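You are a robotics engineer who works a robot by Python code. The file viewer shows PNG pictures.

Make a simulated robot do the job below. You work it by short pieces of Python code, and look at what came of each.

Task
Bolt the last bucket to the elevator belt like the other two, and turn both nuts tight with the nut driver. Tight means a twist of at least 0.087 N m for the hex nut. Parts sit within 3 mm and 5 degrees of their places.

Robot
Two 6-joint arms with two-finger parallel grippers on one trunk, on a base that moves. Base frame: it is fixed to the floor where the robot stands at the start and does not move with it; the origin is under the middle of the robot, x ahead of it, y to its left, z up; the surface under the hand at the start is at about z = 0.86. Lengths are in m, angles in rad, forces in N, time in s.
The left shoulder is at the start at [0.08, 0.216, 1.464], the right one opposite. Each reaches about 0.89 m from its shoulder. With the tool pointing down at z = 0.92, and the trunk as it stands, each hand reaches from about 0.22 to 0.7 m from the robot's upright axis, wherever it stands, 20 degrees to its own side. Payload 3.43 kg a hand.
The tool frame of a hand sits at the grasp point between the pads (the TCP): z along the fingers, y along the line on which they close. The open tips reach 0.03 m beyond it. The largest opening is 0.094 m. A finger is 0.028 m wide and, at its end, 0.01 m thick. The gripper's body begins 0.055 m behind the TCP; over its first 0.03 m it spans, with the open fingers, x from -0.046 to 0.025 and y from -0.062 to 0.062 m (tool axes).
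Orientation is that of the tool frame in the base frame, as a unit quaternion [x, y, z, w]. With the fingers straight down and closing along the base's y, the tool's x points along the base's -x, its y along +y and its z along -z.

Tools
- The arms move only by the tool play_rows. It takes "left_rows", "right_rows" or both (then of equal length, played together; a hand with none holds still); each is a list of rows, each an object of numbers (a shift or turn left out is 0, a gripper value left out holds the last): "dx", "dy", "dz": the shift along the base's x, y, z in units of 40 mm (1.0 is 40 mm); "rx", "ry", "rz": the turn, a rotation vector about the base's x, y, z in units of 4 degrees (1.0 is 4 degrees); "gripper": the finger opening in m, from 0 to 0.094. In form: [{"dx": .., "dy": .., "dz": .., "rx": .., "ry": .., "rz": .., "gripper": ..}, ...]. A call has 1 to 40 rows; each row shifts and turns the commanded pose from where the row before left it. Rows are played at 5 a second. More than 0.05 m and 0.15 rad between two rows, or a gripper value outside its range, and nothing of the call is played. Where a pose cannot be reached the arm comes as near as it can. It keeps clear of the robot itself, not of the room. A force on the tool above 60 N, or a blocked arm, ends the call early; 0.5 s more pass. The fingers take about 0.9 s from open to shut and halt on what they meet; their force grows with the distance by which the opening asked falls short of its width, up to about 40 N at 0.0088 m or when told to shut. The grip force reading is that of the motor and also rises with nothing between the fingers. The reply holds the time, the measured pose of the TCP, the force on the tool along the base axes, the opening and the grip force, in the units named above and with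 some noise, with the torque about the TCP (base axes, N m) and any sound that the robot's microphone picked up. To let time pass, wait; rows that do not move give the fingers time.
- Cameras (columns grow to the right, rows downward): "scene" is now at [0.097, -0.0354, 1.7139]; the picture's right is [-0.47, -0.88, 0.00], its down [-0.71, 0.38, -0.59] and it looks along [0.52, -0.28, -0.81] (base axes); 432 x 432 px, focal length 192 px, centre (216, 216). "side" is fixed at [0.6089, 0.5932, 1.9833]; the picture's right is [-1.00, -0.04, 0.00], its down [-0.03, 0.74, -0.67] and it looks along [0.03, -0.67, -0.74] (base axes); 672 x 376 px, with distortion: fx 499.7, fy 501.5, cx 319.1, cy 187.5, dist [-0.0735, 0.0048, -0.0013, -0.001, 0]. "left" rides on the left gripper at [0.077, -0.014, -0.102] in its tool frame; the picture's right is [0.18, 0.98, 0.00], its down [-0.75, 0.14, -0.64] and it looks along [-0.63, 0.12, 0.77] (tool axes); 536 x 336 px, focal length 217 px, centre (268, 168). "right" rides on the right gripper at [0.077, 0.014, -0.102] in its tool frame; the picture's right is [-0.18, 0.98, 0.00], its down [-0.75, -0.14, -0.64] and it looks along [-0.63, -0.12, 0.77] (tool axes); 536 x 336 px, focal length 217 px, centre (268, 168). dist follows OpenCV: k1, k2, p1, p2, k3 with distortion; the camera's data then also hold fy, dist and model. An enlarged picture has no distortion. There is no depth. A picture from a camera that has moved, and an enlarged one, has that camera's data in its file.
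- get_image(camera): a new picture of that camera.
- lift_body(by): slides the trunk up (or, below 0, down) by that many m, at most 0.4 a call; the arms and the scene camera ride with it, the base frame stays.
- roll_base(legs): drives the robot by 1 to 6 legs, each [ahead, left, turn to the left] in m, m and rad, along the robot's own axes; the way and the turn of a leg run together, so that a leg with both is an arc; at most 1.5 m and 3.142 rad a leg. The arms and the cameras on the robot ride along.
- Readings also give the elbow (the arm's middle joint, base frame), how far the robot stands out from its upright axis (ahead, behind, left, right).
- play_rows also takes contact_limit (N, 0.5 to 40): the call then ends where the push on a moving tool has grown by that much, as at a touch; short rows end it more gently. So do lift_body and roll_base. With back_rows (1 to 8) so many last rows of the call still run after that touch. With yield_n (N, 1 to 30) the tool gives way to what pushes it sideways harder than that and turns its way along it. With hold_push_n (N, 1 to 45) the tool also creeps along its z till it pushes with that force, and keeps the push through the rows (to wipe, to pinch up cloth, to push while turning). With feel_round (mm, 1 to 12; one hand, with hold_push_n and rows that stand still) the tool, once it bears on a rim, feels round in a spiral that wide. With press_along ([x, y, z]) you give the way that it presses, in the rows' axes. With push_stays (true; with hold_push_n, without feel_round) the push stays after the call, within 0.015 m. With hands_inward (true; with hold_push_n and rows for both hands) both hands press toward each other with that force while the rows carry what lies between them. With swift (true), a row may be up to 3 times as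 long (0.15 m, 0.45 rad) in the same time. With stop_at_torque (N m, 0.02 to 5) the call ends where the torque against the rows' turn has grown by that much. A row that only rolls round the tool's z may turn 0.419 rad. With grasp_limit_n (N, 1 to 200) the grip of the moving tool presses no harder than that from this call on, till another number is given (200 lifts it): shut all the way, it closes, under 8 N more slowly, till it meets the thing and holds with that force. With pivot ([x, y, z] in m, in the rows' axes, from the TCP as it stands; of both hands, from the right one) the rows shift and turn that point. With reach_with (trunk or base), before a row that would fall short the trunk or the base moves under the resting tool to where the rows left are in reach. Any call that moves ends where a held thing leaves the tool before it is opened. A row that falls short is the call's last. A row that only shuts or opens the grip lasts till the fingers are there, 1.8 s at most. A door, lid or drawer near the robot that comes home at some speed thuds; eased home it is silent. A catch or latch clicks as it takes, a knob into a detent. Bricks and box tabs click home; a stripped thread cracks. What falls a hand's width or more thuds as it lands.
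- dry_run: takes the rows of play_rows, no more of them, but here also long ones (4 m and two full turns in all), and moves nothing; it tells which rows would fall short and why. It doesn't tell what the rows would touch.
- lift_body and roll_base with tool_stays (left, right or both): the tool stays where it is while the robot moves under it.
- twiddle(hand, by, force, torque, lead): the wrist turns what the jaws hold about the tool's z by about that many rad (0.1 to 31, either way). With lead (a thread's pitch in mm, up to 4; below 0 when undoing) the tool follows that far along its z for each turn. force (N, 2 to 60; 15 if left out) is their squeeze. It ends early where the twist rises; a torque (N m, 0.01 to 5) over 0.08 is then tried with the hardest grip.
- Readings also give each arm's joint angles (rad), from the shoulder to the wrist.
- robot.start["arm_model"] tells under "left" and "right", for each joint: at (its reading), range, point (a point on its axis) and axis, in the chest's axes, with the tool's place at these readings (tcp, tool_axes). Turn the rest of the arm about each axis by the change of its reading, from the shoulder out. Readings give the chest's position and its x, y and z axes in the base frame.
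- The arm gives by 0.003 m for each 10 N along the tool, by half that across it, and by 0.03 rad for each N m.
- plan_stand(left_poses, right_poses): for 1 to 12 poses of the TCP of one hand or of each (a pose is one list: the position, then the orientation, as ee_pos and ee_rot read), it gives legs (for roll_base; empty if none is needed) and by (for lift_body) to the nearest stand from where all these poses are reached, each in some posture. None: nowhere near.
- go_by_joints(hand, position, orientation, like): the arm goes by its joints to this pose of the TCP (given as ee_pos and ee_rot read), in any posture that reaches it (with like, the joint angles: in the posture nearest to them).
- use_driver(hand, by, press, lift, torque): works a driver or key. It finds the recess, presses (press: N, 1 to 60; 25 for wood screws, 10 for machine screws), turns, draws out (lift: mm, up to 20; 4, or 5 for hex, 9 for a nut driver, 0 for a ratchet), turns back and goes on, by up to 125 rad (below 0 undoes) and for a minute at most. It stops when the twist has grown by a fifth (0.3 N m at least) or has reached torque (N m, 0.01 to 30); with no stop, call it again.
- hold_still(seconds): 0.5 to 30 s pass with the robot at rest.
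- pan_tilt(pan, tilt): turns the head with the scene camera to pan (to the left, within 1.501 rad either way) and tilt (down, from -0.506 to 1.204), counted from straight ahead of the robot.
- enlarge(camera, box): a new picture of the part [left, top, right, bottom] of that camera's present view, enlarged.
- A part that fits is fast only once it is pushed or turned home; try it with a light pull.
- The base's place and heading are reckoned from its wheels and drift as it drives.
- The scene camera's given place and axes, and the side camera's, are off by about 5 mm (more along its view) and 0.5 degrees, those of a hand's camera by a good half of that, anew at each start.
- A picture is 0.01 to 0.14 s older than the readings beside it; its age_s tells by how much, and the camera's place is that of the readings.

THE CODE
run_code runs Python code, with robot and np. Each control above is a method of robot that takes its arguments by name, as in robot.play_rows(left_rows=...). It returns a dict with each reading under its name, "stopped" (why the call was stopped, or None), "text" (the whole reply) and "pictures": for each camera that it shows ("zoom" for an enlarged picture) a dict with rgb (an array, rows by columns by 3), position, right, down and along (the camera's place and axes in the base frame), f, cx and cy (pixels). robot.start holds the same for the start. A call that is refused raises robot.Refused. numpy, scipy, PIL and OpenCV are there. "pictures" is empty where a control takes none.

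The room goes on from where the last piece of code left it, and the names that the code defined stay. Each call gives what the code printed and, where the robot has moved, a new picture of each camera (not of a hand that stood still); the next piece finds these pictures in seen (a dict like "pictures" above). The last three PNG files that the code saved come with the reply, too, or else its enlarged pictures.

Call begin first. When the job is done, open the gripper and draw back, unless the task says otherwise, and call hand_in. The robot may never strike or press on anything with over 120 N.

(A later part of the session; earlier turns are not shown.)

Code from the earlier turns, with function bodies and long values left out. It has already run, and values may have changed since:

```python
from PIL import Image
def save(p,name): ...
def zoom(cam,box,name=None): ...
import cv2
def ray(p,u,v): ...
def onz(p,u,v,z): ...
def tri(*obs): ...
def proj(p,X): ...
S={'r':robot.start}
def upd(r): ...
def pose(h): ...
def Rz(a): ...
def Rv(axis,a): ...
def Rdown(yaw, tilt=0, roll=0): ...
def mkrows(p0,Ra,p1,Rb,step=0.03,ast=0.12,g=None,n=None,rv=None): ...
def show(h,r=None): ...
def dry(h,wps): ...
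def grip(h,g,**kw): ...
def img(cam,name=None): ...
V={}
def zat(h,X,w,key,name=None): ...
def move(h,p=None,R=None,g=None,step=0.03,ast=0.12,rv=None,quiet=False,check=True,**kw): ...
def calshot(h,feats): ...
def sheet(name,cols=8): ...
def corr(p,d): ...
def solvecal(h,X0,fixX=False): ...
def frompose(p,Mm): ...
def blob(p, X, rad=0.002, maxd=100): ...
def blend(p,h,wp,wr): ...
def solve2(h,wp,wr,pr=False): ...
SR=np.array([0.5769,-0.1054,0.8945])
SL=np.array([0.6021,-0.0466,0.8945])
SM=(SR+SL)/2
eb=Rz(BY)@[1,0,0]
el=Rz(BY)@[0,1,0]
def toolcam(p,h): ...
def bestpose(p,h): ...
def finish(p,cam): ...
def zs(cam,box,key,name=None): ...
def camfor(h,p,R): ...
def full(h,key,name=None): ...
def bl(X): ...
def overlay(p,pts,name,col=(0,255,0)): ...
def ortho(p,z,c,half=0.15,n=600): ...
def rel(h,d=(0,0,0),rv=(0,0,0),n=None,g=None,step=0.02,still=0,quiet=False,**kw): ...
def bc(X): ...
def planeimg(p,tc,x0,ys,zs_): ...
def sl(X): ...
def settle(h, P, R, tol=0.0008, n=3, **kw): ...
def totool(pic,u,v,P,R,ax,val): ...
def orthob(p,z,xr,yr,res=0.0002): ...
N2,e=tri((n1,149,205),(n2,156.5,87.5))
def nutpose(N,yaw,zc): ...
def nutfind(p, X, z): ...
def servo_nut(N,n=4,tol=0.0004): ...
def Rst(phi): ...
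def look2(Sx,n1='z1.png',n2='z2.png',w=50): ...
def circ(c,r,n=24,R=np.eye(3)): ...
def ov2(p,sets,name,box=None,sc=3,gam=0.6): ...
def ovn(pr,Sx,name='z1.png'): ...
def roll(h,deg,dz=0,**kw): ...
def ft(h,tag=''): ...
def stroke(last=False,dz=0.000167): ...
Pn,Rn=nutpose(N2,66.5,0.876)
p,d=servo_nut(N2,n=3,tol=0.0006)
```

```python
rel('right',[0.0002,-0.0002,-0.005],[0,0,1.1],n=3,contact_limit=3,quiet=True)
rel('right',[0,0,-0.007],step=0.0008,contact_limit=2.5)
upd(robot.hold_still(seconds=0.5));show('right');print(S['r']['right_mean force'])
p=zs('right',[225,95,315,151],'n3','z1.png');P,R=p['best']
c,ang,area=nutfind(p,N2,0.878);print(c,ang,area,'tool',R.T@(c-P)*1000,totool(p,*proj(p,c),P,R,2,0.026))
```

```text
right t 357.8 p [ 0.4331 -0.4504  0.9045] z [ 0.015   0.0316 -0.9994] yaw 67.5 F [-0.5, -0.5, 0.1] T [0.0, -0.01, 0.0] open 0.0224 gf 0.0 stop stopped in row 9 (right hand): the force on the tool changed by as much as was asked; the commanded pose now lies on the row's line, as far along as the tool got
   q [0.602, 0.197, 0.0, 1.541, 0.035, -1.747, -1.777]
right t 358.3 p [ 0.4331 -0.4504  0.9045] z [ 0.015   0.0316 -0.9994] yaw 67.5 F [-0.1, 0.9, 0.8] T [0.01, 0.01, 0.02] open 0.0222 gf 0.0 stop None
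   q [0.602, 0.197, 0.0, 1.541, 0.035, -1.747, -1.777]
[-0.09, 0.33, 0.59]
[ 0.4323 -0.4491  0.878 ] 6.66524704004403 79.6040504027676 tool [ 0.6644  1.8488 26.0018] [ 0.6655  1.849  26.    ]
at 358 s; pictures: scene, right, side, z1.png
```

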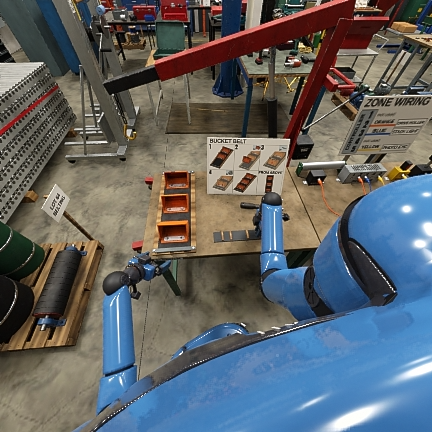

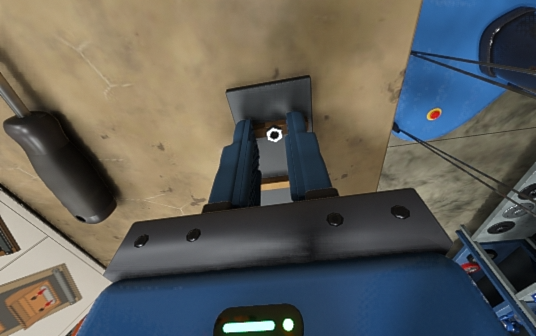

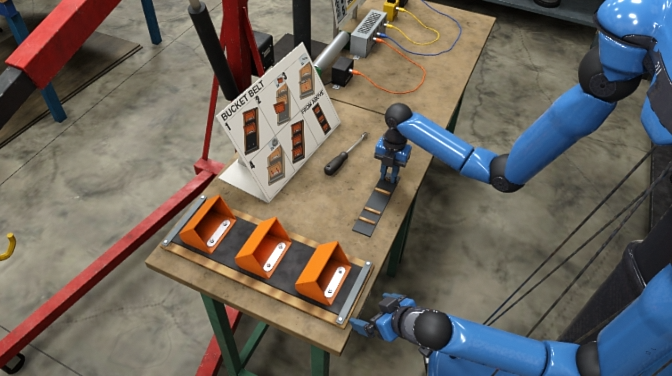

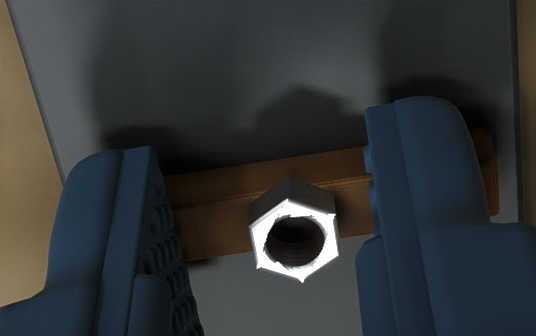

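```python
rel('right',R@np.array([0.0005,0.0014,0])*[1,1,0]+[0,0,0.0008],n=2,still=3,quiet=True)
p=zs('right',[225,95,315,151],'n3','z1.png');P,R=p['best']
c,ang,area=nutfind(p,N2,0.878);print(c,ang,area,'tool',R.T@(c-P)*1000,totool(p,*proj(p,c),P,R,2,0.0265));show('right')
```

```text
[ 0.4318 -0.4493  0.878 ] 7.359786497956264 78.69498244993814 tool [-0.2522  0.2351 26.4682] [-0.2716  0.2322 26.5   ]
right t 359.3 p [ 0.4316 -0.4506  0.9047] z [ 0.015   0.0316 -0.9994] yaw 67.5 F [-0.5, 0.6, -0.5] T [0.0, -0.02, 0.03] open 0.0224 gf 0.1 stop None
   q [0.604, 0.192, 0.0, 1.55, 0.035, -1.749, -1.778]
at 359 s; pictures: scene, side, z1.png
```

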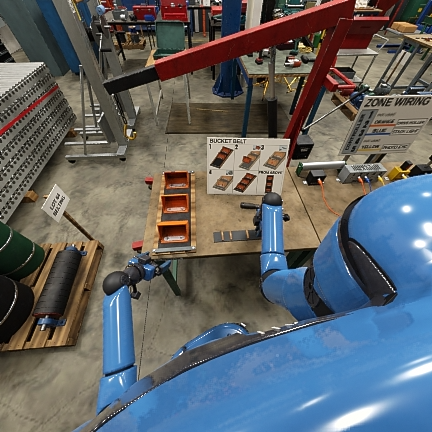

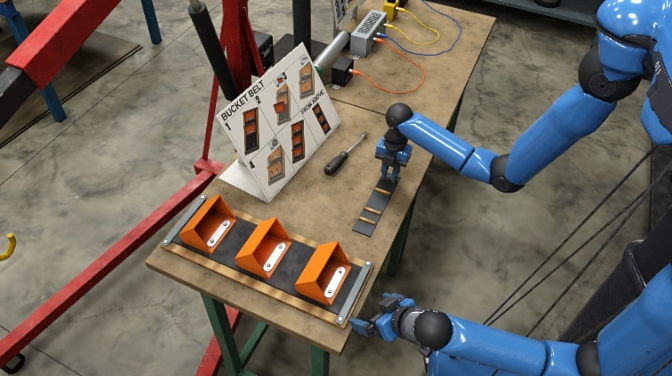

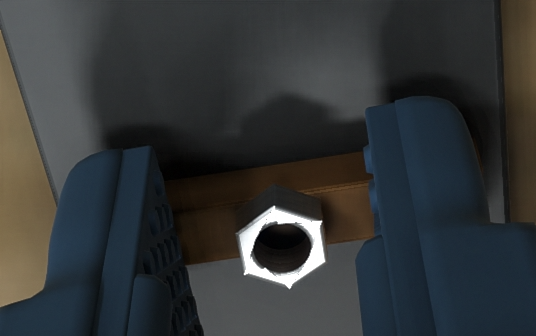

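```python
grip('right',0.015)
grip('right',0.0,grasp_limit_n=20)
rel('right',[0,0,0.03],step=0.006)
upd(robot.hold_still(seconds=0.5))
p=zs('right',[225,95,315,151],'n6','z1.png')
```

```text
right t 359.9 p [ 0.4332 -0.4497  0.9043] z [ 0.015   0.0316 -0.9994] yaw 67.5 F [0.9, 0.7, -0.6] T [0.04, 0.01, 0.02] open 0.0174 gf 0.1 stop None
   q [0.604, 0.194, 0.0, 1.55, 0.035, -1.752, -1.778]
right t 360.9 p [ 0.4329 -0.4494  0.9039] z [ 0.0171  0.0283 -0.9995] yaw 67.6 F [0.6, -0.2, 0.9] T [-0.01, 0.01, -0.03] open 0.0091 gf 23.5 stop None
   q [0.604, 0.188, 0.0, 1.555, 0.035, -1.745, -1.778]
right t 362.3 p [ 0.433  -0.4491  0.9346] z [ 0.0171  0.0283 -0.9995] yaw 67.6 F [-0.3, 0.5, 0.3] T [0.0, 0.04, 0.0] open 0.0091 gf 24.0 stop None
   q [0.602, 0.197, 0.0, 1.639, 0.037, -1.838, -1.773]
at 363 s; pictures: scene, right, side, z1.png
```

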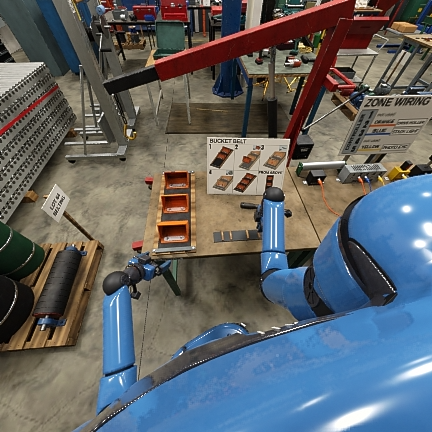

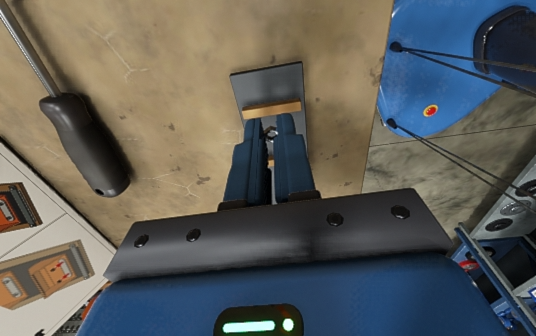

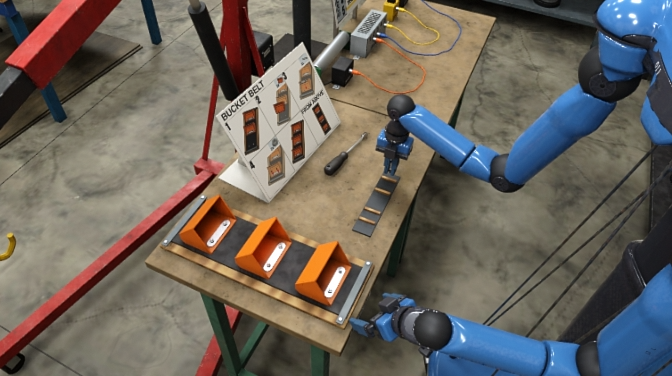

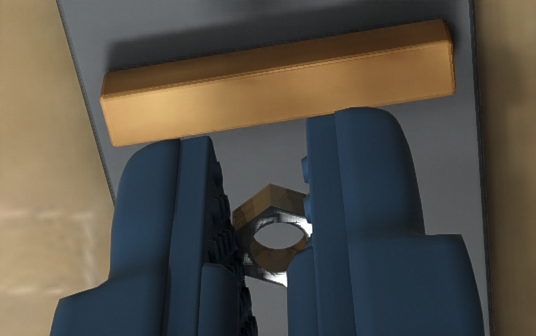

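```python
NB=np.array([0.0,0,0.0313])
move('left',np.array([0.495,0.035,0.94])-0.06*el,Rdown(-50,45),quiet=True)
Rq=Rst(20);Pq=SR+[0,0,0.003]-Rq@NB
rel('right',[0,0,0.05],quiet=True)
move('right',Pq-0.03*eb-0.10*el+[0,0,0.08],Rdown(0,6),quiet=True)
move('right',Pq-0.02*eb+[0,0,0.075],Rq,quiet=True)
move('right',Pq-0.012*eb+[0,0,0.015],Rq,step=0.012,contact_limit=3,quiet=True)
move('right',Pq,Rq,step=0.005,contact_limit=3)
upd(robot.hold_still(seconds=0.7))
pr,pl=look2(SR,None,'z2.png');ovn(pr,SR);print(proj(pl,SR),proj(pl,SR+[0,0,0.008]))
```

```text
right t 373.2 p [ 0.5764 -0.1036  0.929 ] z [ 0.0298 -0.0117 -0.9995] yaw -43.1 F [-0.3, 0.1, 0.2] T [-0.03, 0.02, 0.0] open 0.0091 gf 24.4 stop None
   q [-0.229, 0.424, 0.0, 1.288, -0.017, -1.684, 0.976]
nut bottom (belt mm) [  0.2829 -30.4996 897.3054] stud [  0.0008 -31.9862 894.5   ] tilt [1.9237 0.097 ] F [0.14, -0.1, -0.04]
[262.1071 172.8746] [253.572  238.8529]
at 374 s; pictures: scene, right, left, side, z2.png, z1.png
```

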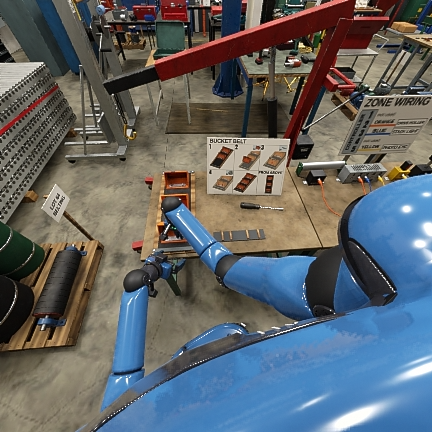

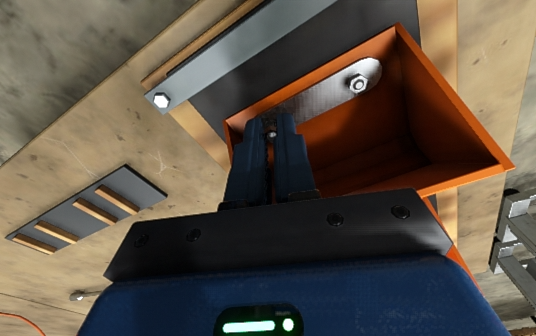

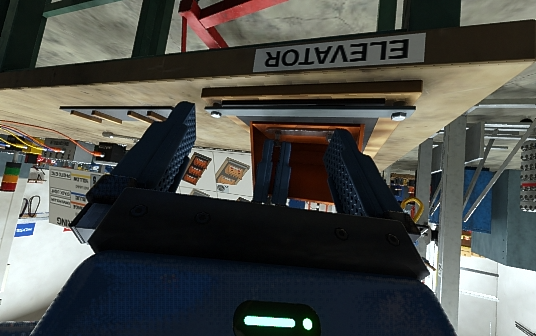

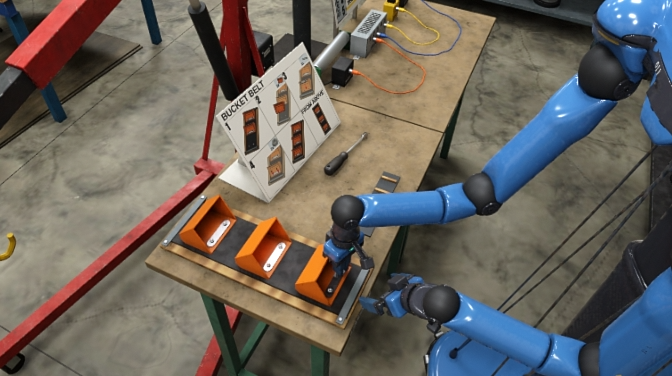

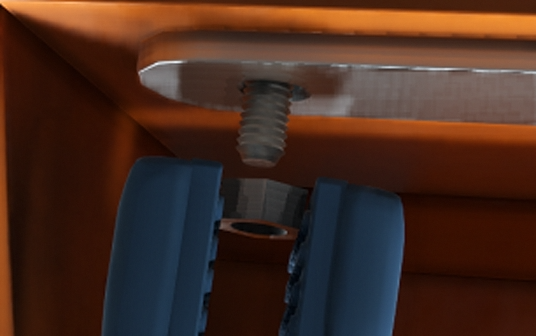

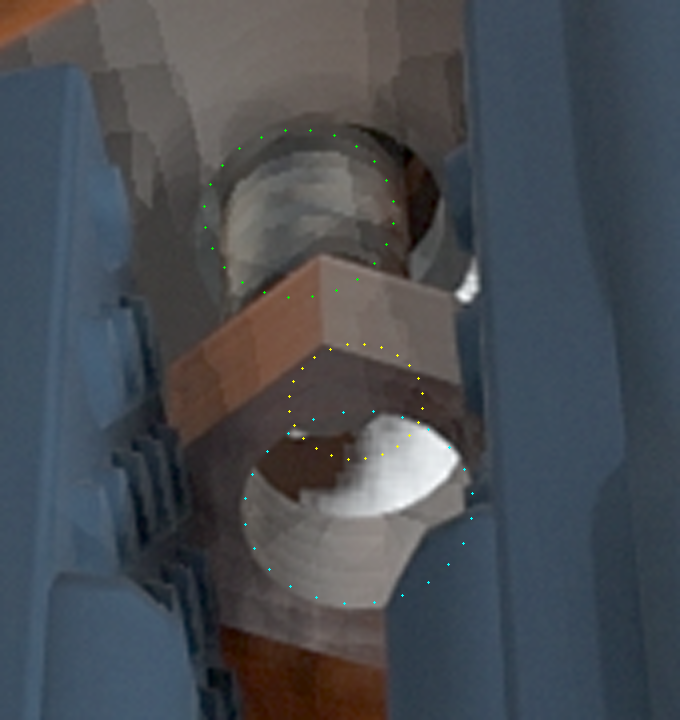

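```python
P,R=pr['best']
rel('right',R@np.array([-0.0003,-0.0007,0])*[1,1,0]+[0,0,-0.0015],n=2,still=3,contact_limit=3,quiet=True)
pr,pl=look2(SR,None,'z3.png')
rel('right',[0,0,-0.007],step=0.0006,contact_limit=3)
upd(robot.hold_still(seconds=0.7))
pr,pl=look2(SR,None,'z2.png');ovn(pr,SR)
```

```text
nut bottom (belt mm) [  0.48   -31.2768 896.1763] stud [  0.0008 -31.9862 894.5   ] tilt [1.9113 0.1534] F [0.59, -0.92, -0.32]
right t 378.4 p [ 0.5757 -0.105   0.9231] z [ 0.0256 -0.0167 -0.9995] yaw -43.4 F [-0.5, 0.2, 0.7] T [0.0, 0.02, 0.0] open 0.0091 gf 23.8 stop stopped in row 12 (right hand): the force on the tool changed by as much as was asked; the commanded pose now lies on the row's line, as far along as the tool got
   q [-0.229, 0.426, 0.0, 1.264, -0.023, -1.667, 0.983]
nut bottom (belt mm) [ -0.6166 -31.8058 891.5515] stud [  0.0008 -31.9862 894.5   ] tilt [ 1.7836 -0.3145] F [-0.01, -0.08, 0.66]
at 379 s; pictures: scene, right, side, z3.png, z2.png, z1.png
```

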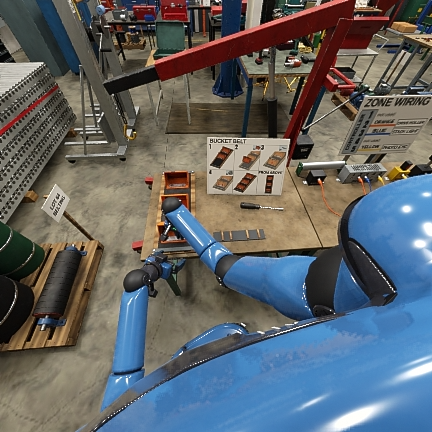

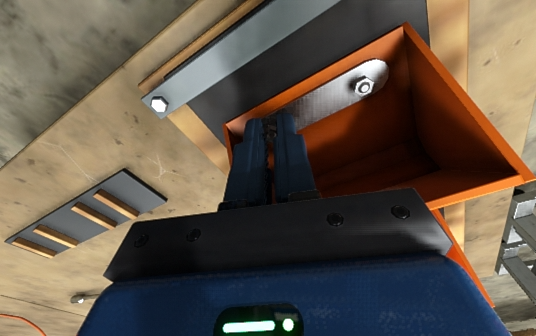

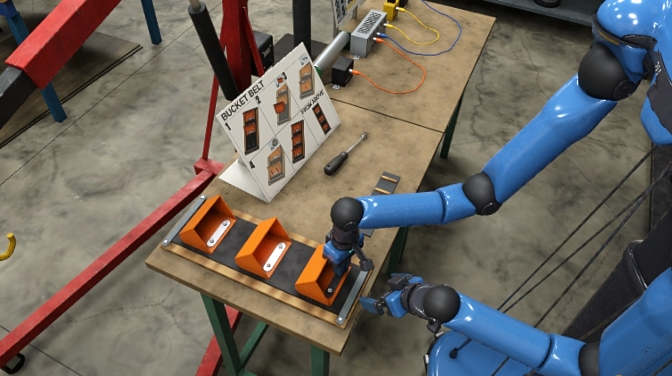

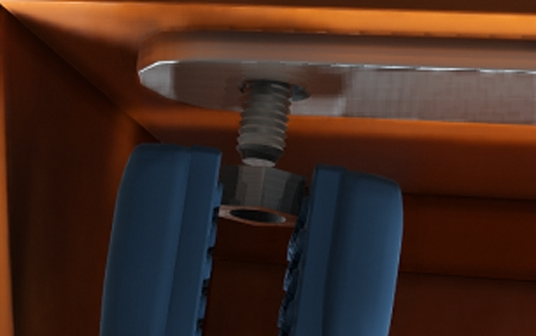

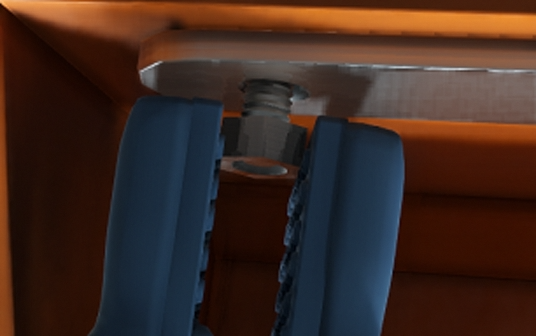

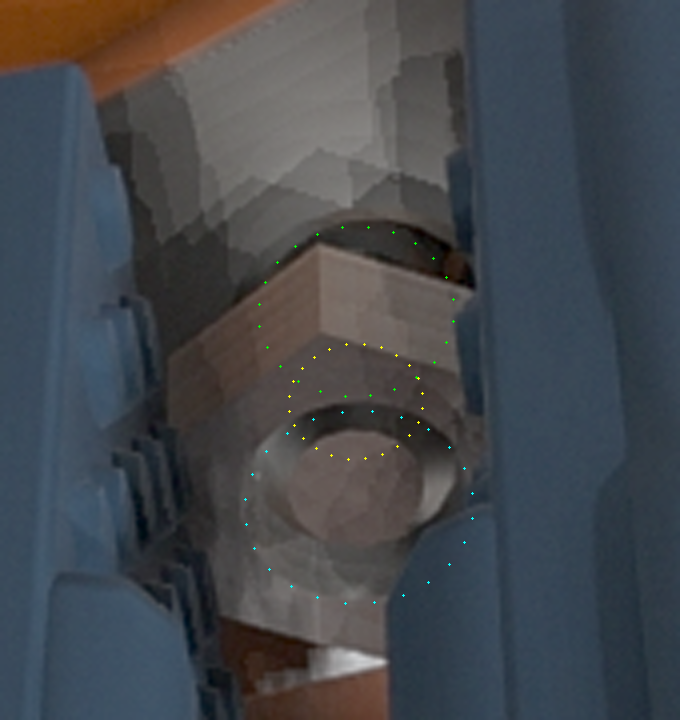

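```python
rel('right',[0,0,-0.0006],n=1,still=3,quiet=True);ft('right','press')
roll('right',10,still=3);ft('right','+10')
upd(robot.play_rows(right_rows=[{'gripper':0.014},{'dx':0},{'dx':0}]));ft('right','open')
box=None
pl0=zat('left',SR,50,'l0','z1.png')
roll('right',-60,still=1,contact_limit=4);ft('right','back')
for i in range(6):
    if not stroke(i==5):break
upd(robot.hold_still(seconds=0.5));ft('right','end')
pr,pl=look2(SR,'z3.png','z2.png');
```

```text
press P [ -0.4 -32.2 891.8] phi 20.2 F [1.17, -0.95, 2.58] T [-0.04, 0.0, 0.0] open 0.0091  []
+10 P [ -0.4 -32.3 891.7] phi 30.0 F [2.02, -1.05, 2.86] T [-0.06, 0.02, 0.01] open 0.0091  []
open P [ -1.1 -32.7 890. ] phi 30.0 F [0.42, -0.56, 0.91] T [-0.01, -0.04, -0.01] open 0.0145  []
back P [  1.7 -31.1 889.4] phi -30.1 F [-0.7, 0.9, -0.3] T [-0.02, -0.01, 0.0] open 0.0145  []
cw  P [  1.6 -31.2 889.4] phi 29.9 F [0.9, 3.21, 0.86] T [0.09, 0.01, 0.0] open 0.0092  []
cw  P [  1.3 -32.3 891.2] phi 29.9 F [-0.1, -0.26, 0.4] T [-0.04, 0.04, -0.02] open 0.0093  []
cw  P [  0.1 -33.2 890.1] phi 30.2 F [-1.21, 3.96, -0.06] T [0.13, 0.06, 0.03] open 0.0092  []
cw  P [  0.2 -31.1 889.7] phi 30.2 F [0.87, 1.59, 0.79] T [0.05, -0.05, 0.02] open 0.0095  []
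cw  P [ -2.1 -32.2 889.1] phi 30.1 F [-0.92, 0.44, -0.09] T [0.0, 0.06, -0.01] open 0.0094  []
cw  P [ -0.  -31.6 888.4] phi 30.1 F [-0.06, -0.52, 0.69] T [-0.03, 0.04, -0.04] open 0.0094  []
end P [ -1.7 -31.2 890.3] phi 30.1 F [-0.38, 0.15, -0.06] T [-0.05, 0.02, -0.03] open 0.014  []
nut bottom (belt mm) [ -1.7796 -31.8696 890.253 ] stud [  0.0008 -31.9862 894.5   ] tilt [ 0.8418 -0.0029] F [-0.38, 0.15, -0.06]
at 421 s; pictures: scene, right, side, z1.png, z3.png, z2.png
```

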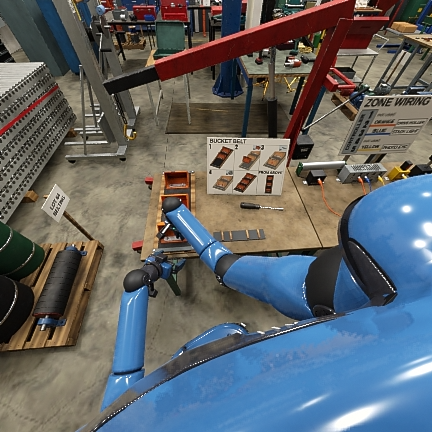

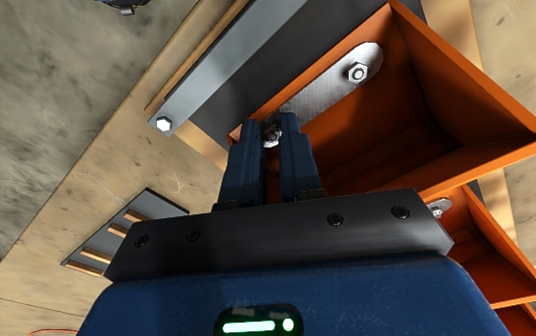

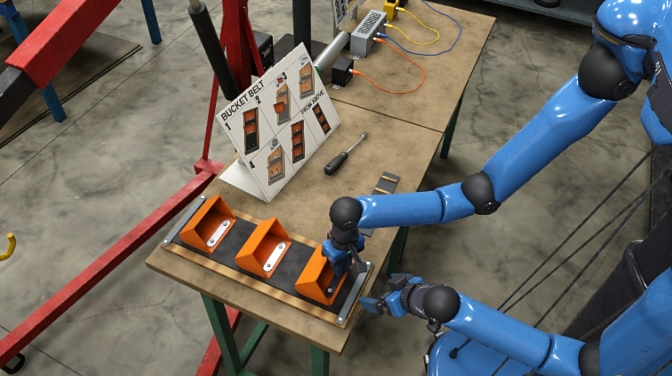

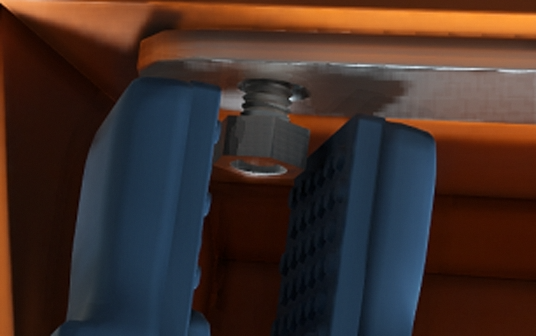

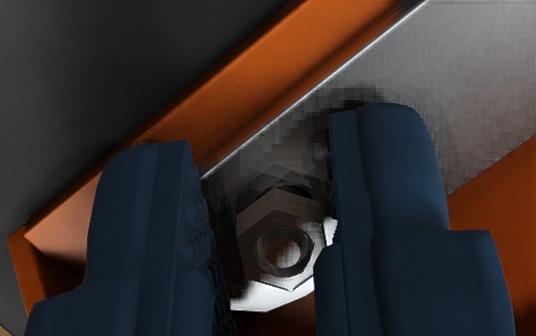

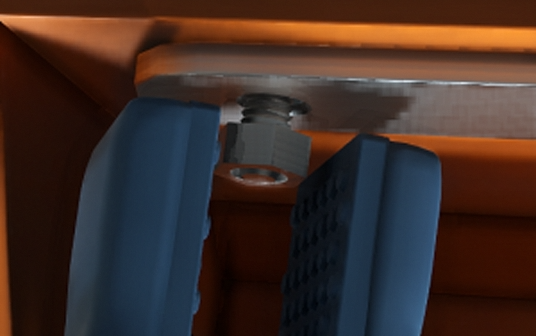

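```python
rel('right',0.0007*eb+[0,0,-0.0005],-el*1.0,n=2,still=2,quiet=True);ft('right','centre')
roll('right',-60,still=1,contact_limit=4)
for i in range(6):
    if not stroke(i==5):break
upd(robot.play_rows(right_rows=[{'gripper':0.0}],grasp_limit_n=20))
rel('right',[0,0,0.0015],n=3,still=3,contact_limit=5,quiet=True);ft('right','pull')
upd(robot.play_rows(right_rows=[{'gripper':0.014}]))
roll('right',-25,still=1,contact_limit=4)
rel('right',[0,0,0.012],n=4,contact_limit=4,quiet=True)
rel('right',-0.015*eb+[0,0,0.075],step=0.015)
pl=zat('left',SM,100,'l1','z1.png')
```

```text
centre P [  0.9 -32.  889.1] phi 30.0 F [-0.03, 0.05, -0.04] T [-0.01, 0.03, -0.02] open 0.014  []
cw  P [  0.1 -32.6 889.2] phi 30.0 F [-1.23, -0.27, 0.15] T [-0.07, 0.0, 0.01] open 0.0092  []
cw  P [  0.3 -33.  890.3] phi 30.2 F [-2.56, 1.41, 0.26] T [0.03, 0.07, 0.01] open 0.0092  []
cw  P [  0.9 -31.7 890.1] phi 30.0 F [-0.26, -0.71, 0.2] T [-0.02, -0.02, -0.04] open 0.009  []
cw  P [  1.2 -32.1 888.2] phi 30.2 F [1.73, -1.33, 0.0] T [-0.06, -0.04, 0.0] open 0.0095  []
cw  P [  0.4 -32.7 888.5] phi 30.3 F [-0.9, -0.01, -0.02] T [0.03, 0.09, 0.0] open 0.0094  []
cw  P [  0.4 -32.4 890.6] phi 30.1 F [-0.54, 0.11, 0.62] T [0.0, 0.04, -0.03] open 0.0093  []
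right t 464.1 p [ 0.5766 -0.1065  0.9205] z [ 0.0116 -0.0125 -0.9999] yaw -53.3 F [1.9, -2.0, -0.2] T [-0.01, -0.06, -0.02] open 0.0093 gf 19.1 stop stopped in row 4 (right hand): the force on the tool changed by as much as was asked; the commanded pose now lies on the row's line, as far along as the tool got
   q [-0.223, 0.436, 0.0, 1.244, -0.016, -1.672, 1.152]
pull P [  0.6 -33.3 889.2] phi 30.1 F [1.9, -2.0, -0.2] T [-0.01, -0.06, -0.02] open 0.0093 stopped in row 4 (right hand): the force on the tool changed by as much as was asked; the commanded pose now lies on the row's line, as far along as the tool got []
right t 468.9 p [ 0.5632 -0.099   1.0075] z [ 0.0111 -0.0131 -0.9999] yaw -28.4 F [-0.3, -0.7, 0.2] T [0.02, 0.0, 0.03] open 0.0145 gf 0.1 stop None
   q [-0.243, 0.435, 0.0, 1.524, -0.016, -1.948, 0.733]
at 469 s; pictures: scene, right, side, z1.png
```

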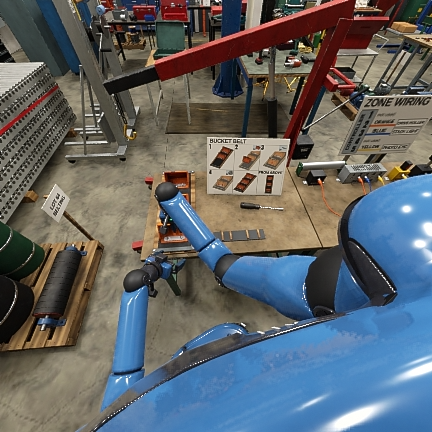

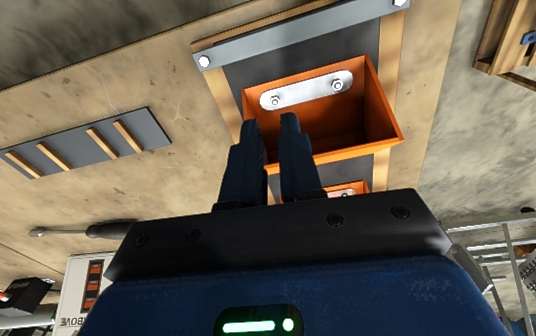

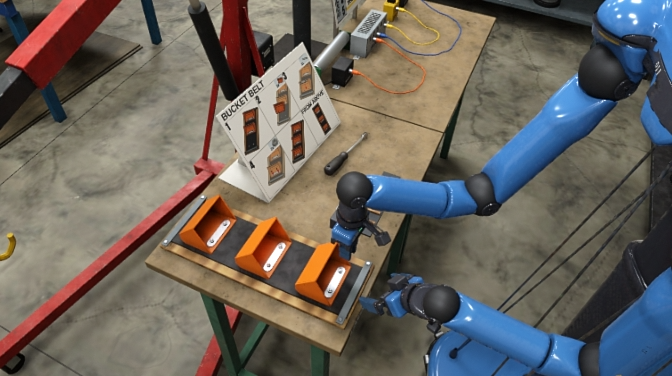

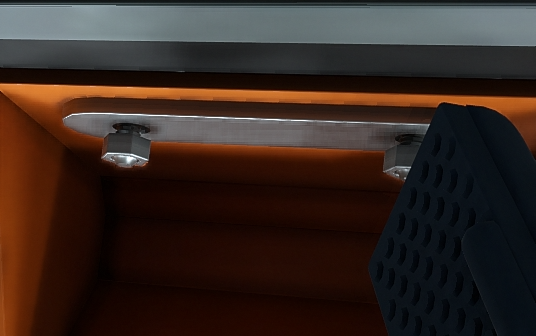

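```python
move('left',[0.47,0.08,1.0],Rdown(-45,40),quiet=True)
move('right',[0.55,-0.30,1.01],Rdown(-30,12),g=0.094,quiet=True)
DM=np.array([0.56,-0.55,0.875])
R=Rdown(-38,15);move('right',DM-R@np.array([0.035,0,0.15]),R,quiet=True)
upd(robot.hold_still(seconds=0.7));show('right')
zat('right',DM,260,'d1','z1.png')
R=Rdown(-38,45);move('right',DM-R@np.array([0.035,0,0.15]),R,quiet=True)
upd(robot.hold_still(seconds=0.7));show('right')
zat('right',DM,260,'d2','z2.png');
```

```text
right t 475.1 p [ 0.5548 -0.548   1.0283] z [ 0.1968 -0.1648 -0.9665] yaw -38.3 F [0.2, -0.5, -0.1] T [0.0, -0.01, 0.01] open 0.0941 gf 0.0 stop None
   q [0.602, 0.534, 0.0, 1.401, -0.023, -1.676, 0.058]
right t 477.4 p [ 0.4983 -0.4997  1.0049] z [ 0.561  -0.4361 -0.7037] yaw -37.8 F [0.1, 0.9, -0.4] T [0.01, 0.01, 0.02] open 0.0941 gf 0.1 stop None
   q [0.569, 0.03, 0.0, 1.88, -0.072, -1.121, 0.094]
at 477 s; pictures: scene, right, left, side, z1.png, z2.png
```

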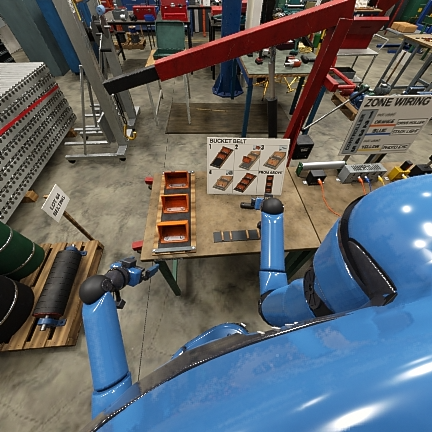

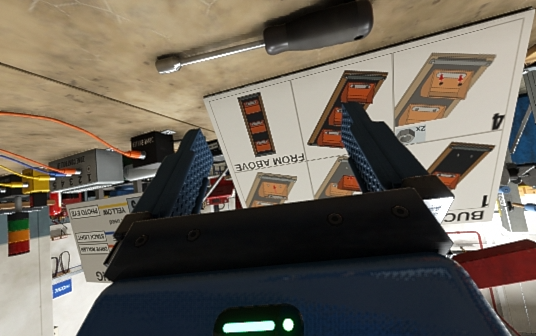

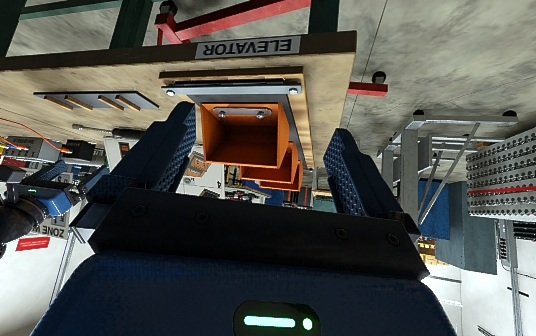

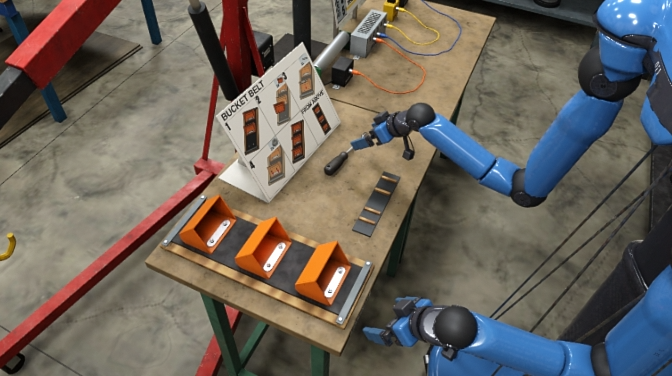

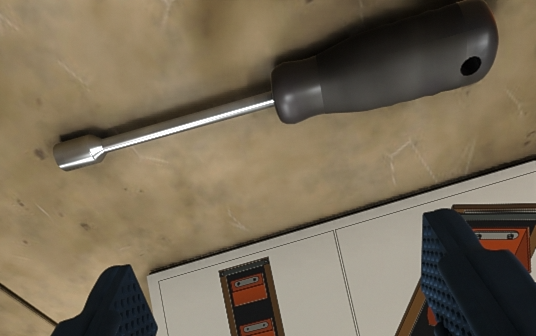

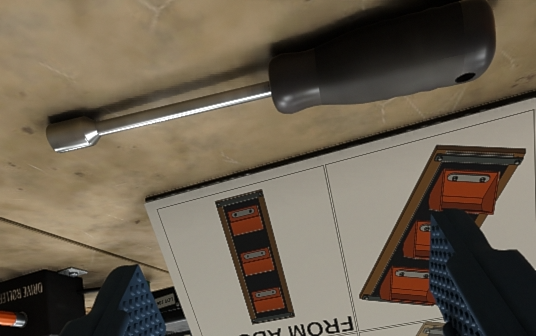

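```python
d1,d2=V['d1'],V['d2']
T,e=tri((d1,57,157),(d2,50,138));print('tip',T,e)
C,e=tri((d1,274,98),(d2,271,89));print('collar',C,e)
Hh,e=tri((d1,471,66),(d2,465,77));print('hole',Hh,e)
ud=(T-C)/np.linalg.norm(T-C);print(ud,np.degrees(np.arctan2(ud[1],ud[0])),np.linalg.norm(T-C))
def axisimg(p,O,u,sr=(-0.13,0.13),w=0.03,res=0.00025):
    v=np.cross(u,O-p['position']);v/=np.linalg.norm(v)
    s=np.arange(sr[0],sr[1],res);t=np.arange(-w,w,res);Tt,Ss=np.meshgrid(t,s,indexing='ij')
    W=O+Ss[...,None]*u+Tt[...,None]*v;uv=proj(p,W).astype(np.float32)-0.5
    im=cv2.remap(np.ascontiguousarray(p['rgb']).astype(np.uint8),uv[...,0],uv[...,1],cv2.INTER_LINEAR)
    im=(255*(im/255.)**0.7).astype(np.uint8);k=int(round(0.01/res))
    im[::k,::4]=(0,255,0);im[::4,::k]=(0,255,0);return im
Image.fromarray(np.vstack([axisimg(d1,C,ud),axisimg(d2,C,ud)])).save('z1.png')
```

```text
tip [ 0.4945 -0.6577  0.867 ] [0.2, 0.2]
collar [ 0.5648 -0.5514  0.8724] [0.0, 0.0]
hole [ 0.6176 -0.4773  0.8892] [0.0, 0.0]
[-0.5512 -0.8332 -0.0428] -123.48691518157776 0.12753388567266435
at 477 s; pictures: z1.png
```

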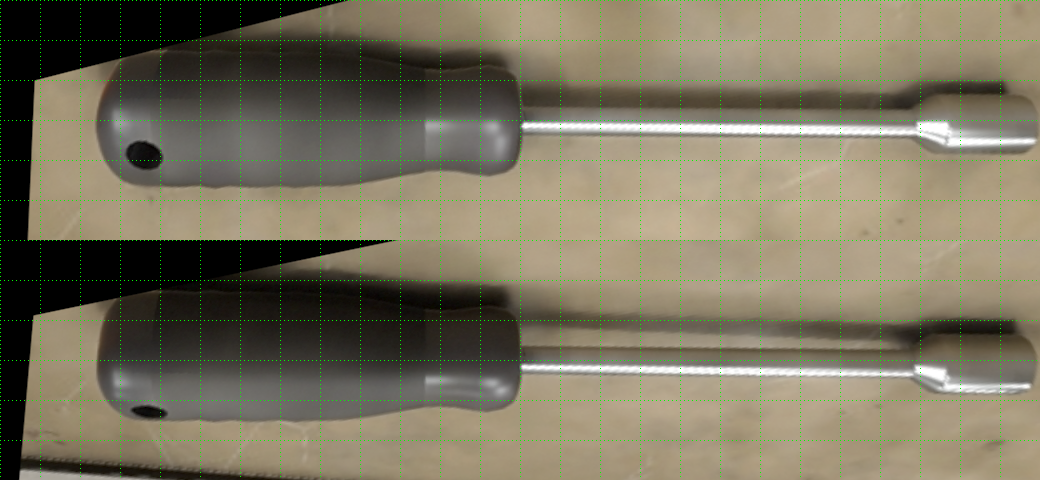

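```python
C=np.array([0.5648,-0.5514,0.8733]);ud=np.array([0.4945,-0.6577,0.8668])-C;ud/=np.linalg.norm(ud)
yawD=np.degrees(np.arctan2(-ud[1],-ud[0]));slope=np.degrees(np.arcsin(-ud[2]));print(yawD,slope)
GD=C-0.019*ud;RD=Rdown(yawD,slope);print(RD[:,0],ud)
PD=GD-0.0195*RD[:,2];print(PD)
move('left',[0.48,0.16,1.08],Rdown(-40,40),quiet=True)
move('right',[0.55,-0.52,1.05],Rdown(0,15),quiet=True)
move('right',PD+[0,0,0.17],RD,g=0.05,quiet=True)
r=upd(robot.lift_body(by=-0.08));show('right');print(r['chest position'])
dry('right',[(PD,RD)])
move('right',PD+[0,0,0.045],RD,step=0.015)
settle('right',PD+[0,0,0.045],RD,n=2)
p=zs('right',[160,10,380,200],'d3');overlay(p,[C,GD,C-0.106*ud,C+0.05*ud],'z1.png')
```

```text
56.521907187345036 2.9197322174464206
[-0.5509 -0.833  -0.0509] [-0.5509 -0.833  -0.0509]
[ 0.5747 -0.5364  0.8937]
right t 484.3 p [ 0.5741 -0.5377  0.986 ] z [ 0.0263  0.0482 -0.9985] yaw 56.5 F [-0.4, -0.5, -0.3] T [0.05, -0.02, -0.01] open 0.0499 gf 0.1 stop None
   q [0.597, 0.763, 0.0, 1.133, 0.058, -1.897, -1.566]
[0.0006, -0.001, 1.36]
every row is in reach
right t 485.5 p [ 0.5745 -0.5358  0.9373] z [ 0.0302  0.0367 -0.9989] yaw 56.6 F [0.2, -0.4, 0.1] T [0.01, -0.02, 0.01] open 0.0499 gf 0.1 stop None
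   q [0.592, 0.728, 0.0, 1.047, 0.047, -1.77, -1.569]
right left over mm [-0.1709  0.6395  0.4325] deg [-0.0216  0.2727 -0.0391]
at 487 s; pictures: scene, right, left, side, z1.png
```

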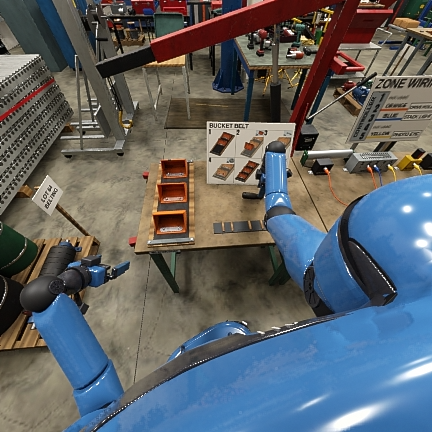

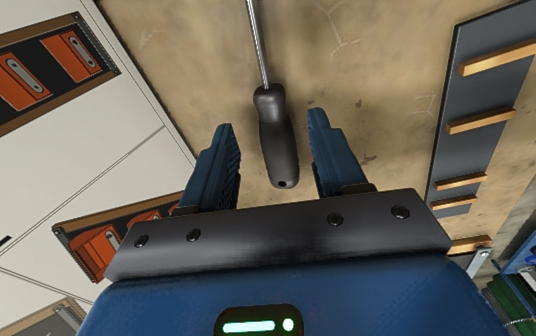

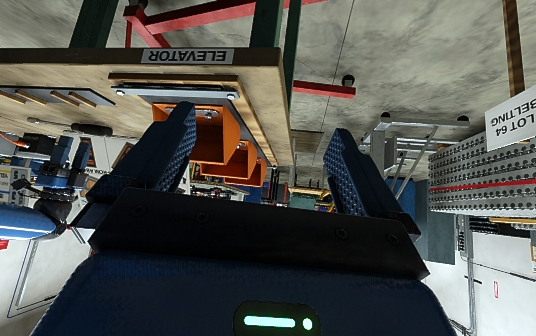

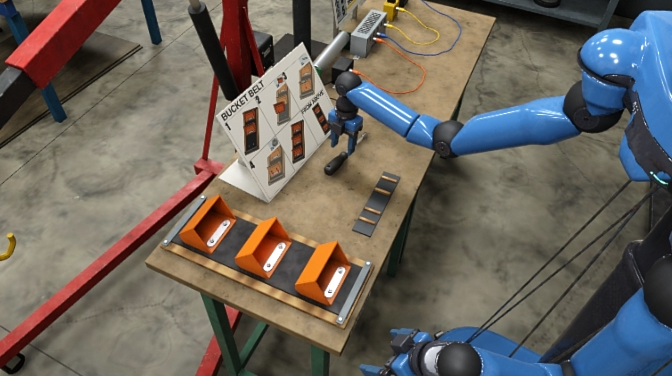

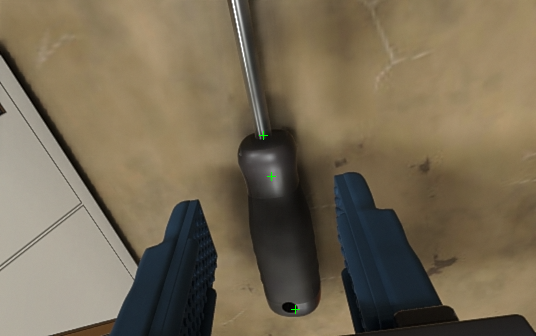

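```python
rel('right',[0,0,-0.0445],step=0.006,contact_limit=4)
grip('right',0.036)
grip('right',0.0,grasp_limit_n=200)
upd(robot.hold_still(seconds=0.5));show('right');F0=np.array(S['r']['right_mean force'])
p=full('right','d4','z1.png');PICK=p['best'];print(PICK)
rel('right',[0,0,0.05],step=0.008)
upd(robot.hold_still(seconds=1));show('right');print(np.array(S['r']['right_mean force'])-F0)
zoom('side',[290,100,400,200],'z2.png');
```

```text
right t 489.2 p [ 0.5755 -0.5371  0.8929] z [ 0.0318  0.0421 -0.9986] yaw 56.6 F [0.4, -0.4, 0.2] T [0.01, 0.0, 0.02] open 0.0499 gf 0.1 stop None
   q [0.593, 0.733, 0.0, 0.901, 0.056, -1.628, -1.578]
right t 490.3 p [ 0.5751 -0.5361  0.893 ] z [ 0.0318  0.0421 -0.9986] yaw 56.6 F [-0.8, 0.4, 0.1] T [0.04, 0.0, -0.02] open 0.0357 gf 0.1 stop None
   q [0.593, 0.731, 0.0, 0.901, 0.054, -1.628, -1.578]
right t 490.8 p [ 0.5751 -0.5377  0.8918] z [ 0.0309  0.0439 -0.9986] yaw 56.6 F [0.7, -0.2, -0.5] T [0.02, 0.01, -0.04] open 0.0269 gf 40.2 stop None
   q [0.595, 0.733, 0.0, 0.899, 0.054, -1.628, -1.58]
right t 491.3 p [ 0.5751 -0.5377  0.8918] z [ 0.0344  0.0457 -0.9984] yaw 56.5 F [-0.6, -0.5, 1.2] T [0.03, 0.0, -0.01] open 0.0269 gf 40.3 stop None
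   q [0.595, 0.733, 0.0, 0.899, 0.056, -1.628, -1.58]
(array([ 0.5747, -0.5372,  0.8924]), array([[-0.5499, -0.8345,  0.0341],
       [-0.8333,  0.551 ,  0.0454],
       [-0.0567, -0.0034, -0.9984]]))
right t 493.0 p [ 0.5759 -0.5359  0.9438] z [ 0.0344  0.0457 -0.9984] yaw 56.5 F [-0.5, 1.0, -1.0] T [0.05, -0.01, -0.01] open 0.0269 gf 39.4 stop None
   q [0.593, 0.737, 0.0, 1.051, 0.058, -1.784, -1.569]
right t 494.0 p [ 0.5759 -0.5359  0.9434] z [ 0.0344  0.0457 -0.9984] yaw 56.5 F [-0.1, 0.1, -1.4] T [0.01, -0.01, 0.01] open 0.0269 gf 40.3 stop None
   q [0.593, 0.737, 0.0, 1.049, 0.058, -1.782, -1.569]
[ 0.17  0.24 -1.27]
at 494 s; pictures: scene, right, side, z1.png, z2.png
```

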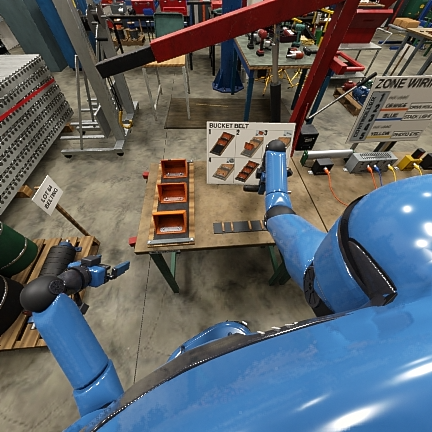

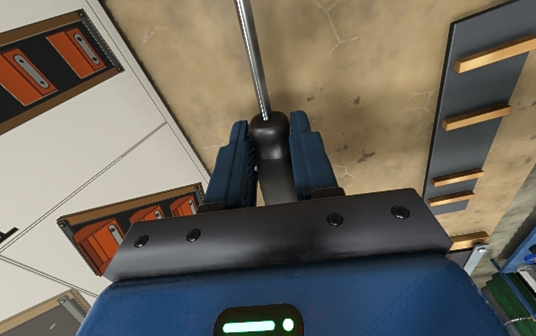

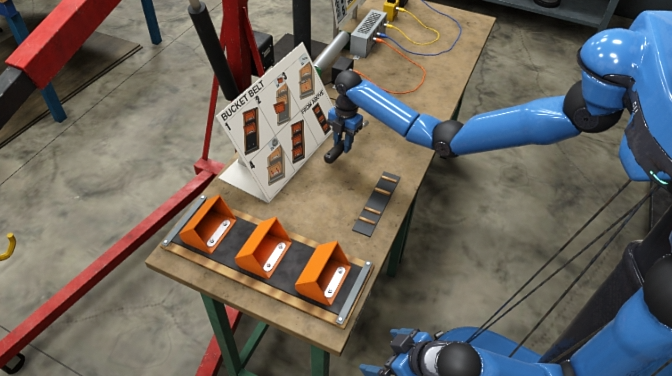

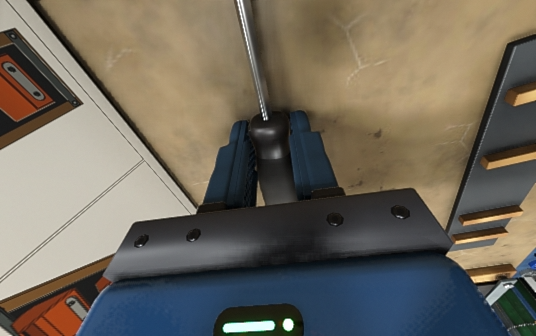

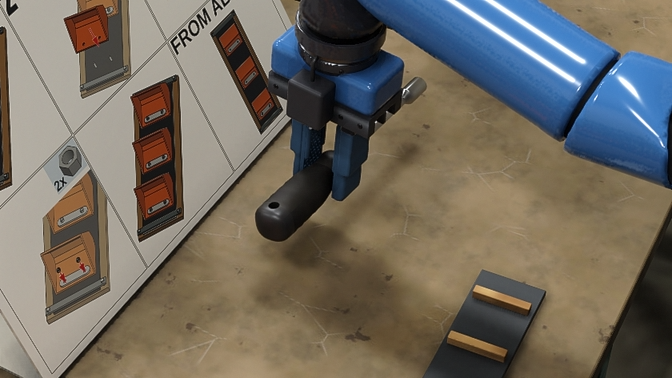

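```python
r=upd(robot.lift_body(by=0.135));show('right');show('left');print(r['chest position'],r['trunk travel left (down, up)'])
RH=Rdown(40,90);GH=np.array([0.505,-0.235,1.075]);PH=GH-0.0185*RH[:,2]
dry('right',[([0.53,-0.42,1.08],Rdown(50,25)),([0.50,-0.32,1.08],Rdown(45,60)),(PH,RH)])
RL=Rdown(-50);PL=GH+[0,0,0.087-0.038]
dry('left',[([0.52,0.0,1.2],Rdown(-50,30)),(PL+[0,0,0.085],RL),(PL,RL)]);
```

```text
right t 496.2 p [ 0.5746 -0.5366  1.078 ] z [ 0.0317  0.0465 -0.9984] yaw 56.5 F [0.0, 1.0, -1.0] T [0.06, -0.03, -0.02] open 0.0269 gf 40.2 stop None
   q [0.595, 0.737, 0.0, 1.047, 0.058, -1.782, -1.571]
left t 496.2 p [0.4798 0.1585 1.1337] z [ 0.4942 -0.4116 -0.7657] yaw -39.9 F [-0.2, -0.7, -0.1] T [0.0, -0.01, 0.01] open 0.094 gf 0.1 stop None
   q [0.093, -0.04, 0.0, 2.246, 0.476, -1.66, -0.613]
[-0.0006, -0.0004, 1.495] [-0.827, 0.013]
every row is in reach
left hand would fall short: row 3, 4, 5 (row 3: joint 5 at its end (1 is at the shoulder); short by 0.01 m and 0.035 rad; another posture of the arm reaches the last pose; with reach_with the robot looks for a place from which the rows are in reach)
at 496 s; pictures: scene, right, left, side
```

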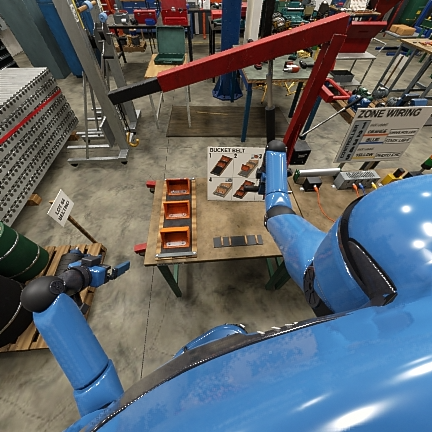

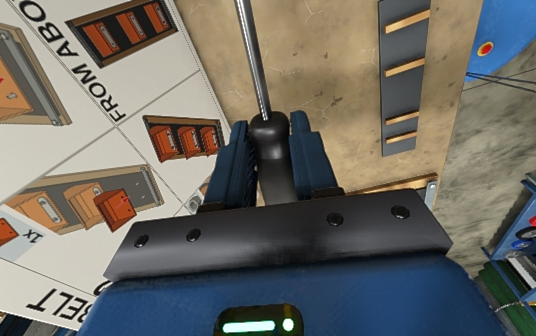

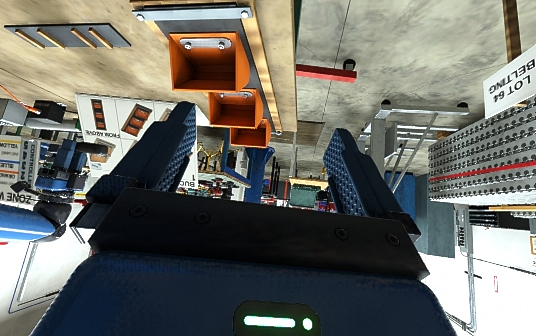

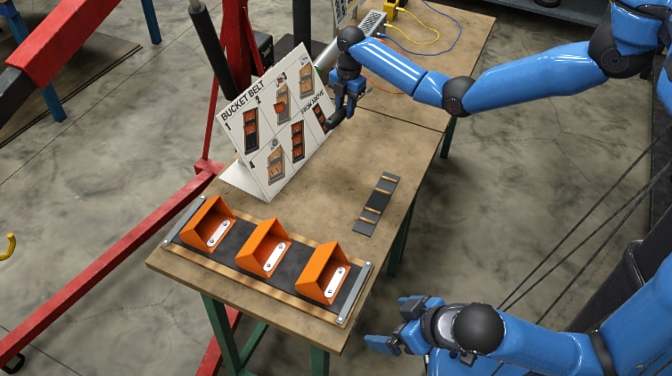

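```python
GH=np.array([0.505,-0.235,1.06]);PH=GH-0.0185*RH[:,2]
move('right',[0.53,-0.42,1.08],Rdown(50,25),quiet=True)
move('right',[0.50,-0.32,1.08],Rdown(45,60),quiet=True)
move('right',PH,RH,step=0.02,ast=0.08)
RL=Rdown(-50);PL=GH+[0,0,0.087-0.038];hd=Rz(-50)@[1,0,0]
dry('left',[(PL-0.20*hd+[0,0,0.02],Rdown(-50,35)),(PL-0.10*hd+[0,0,0.015],Rdown(-50,15)),(PL-0.04*hd+[0,0,0.01],Rdown(-50,3)),(PL+[0,0,0.01],RL),(PL,RL)]);
```

```text
right t 501.3 p [ 0.4888 -0.2454  1.057 ] z [0.7704 0.6376 0.0077] yaw 39.6 F [-0.3, 0.2, -1.0] T [-0.01, 0.01, -0.02] open 0.0269 gf 40.4 stop None
   q [0.567, -0.136, 0.0, 1.587, 1.616, -1.265, -1.695]
every row is in reach
at 501 s; pictures: scene, right, side
```

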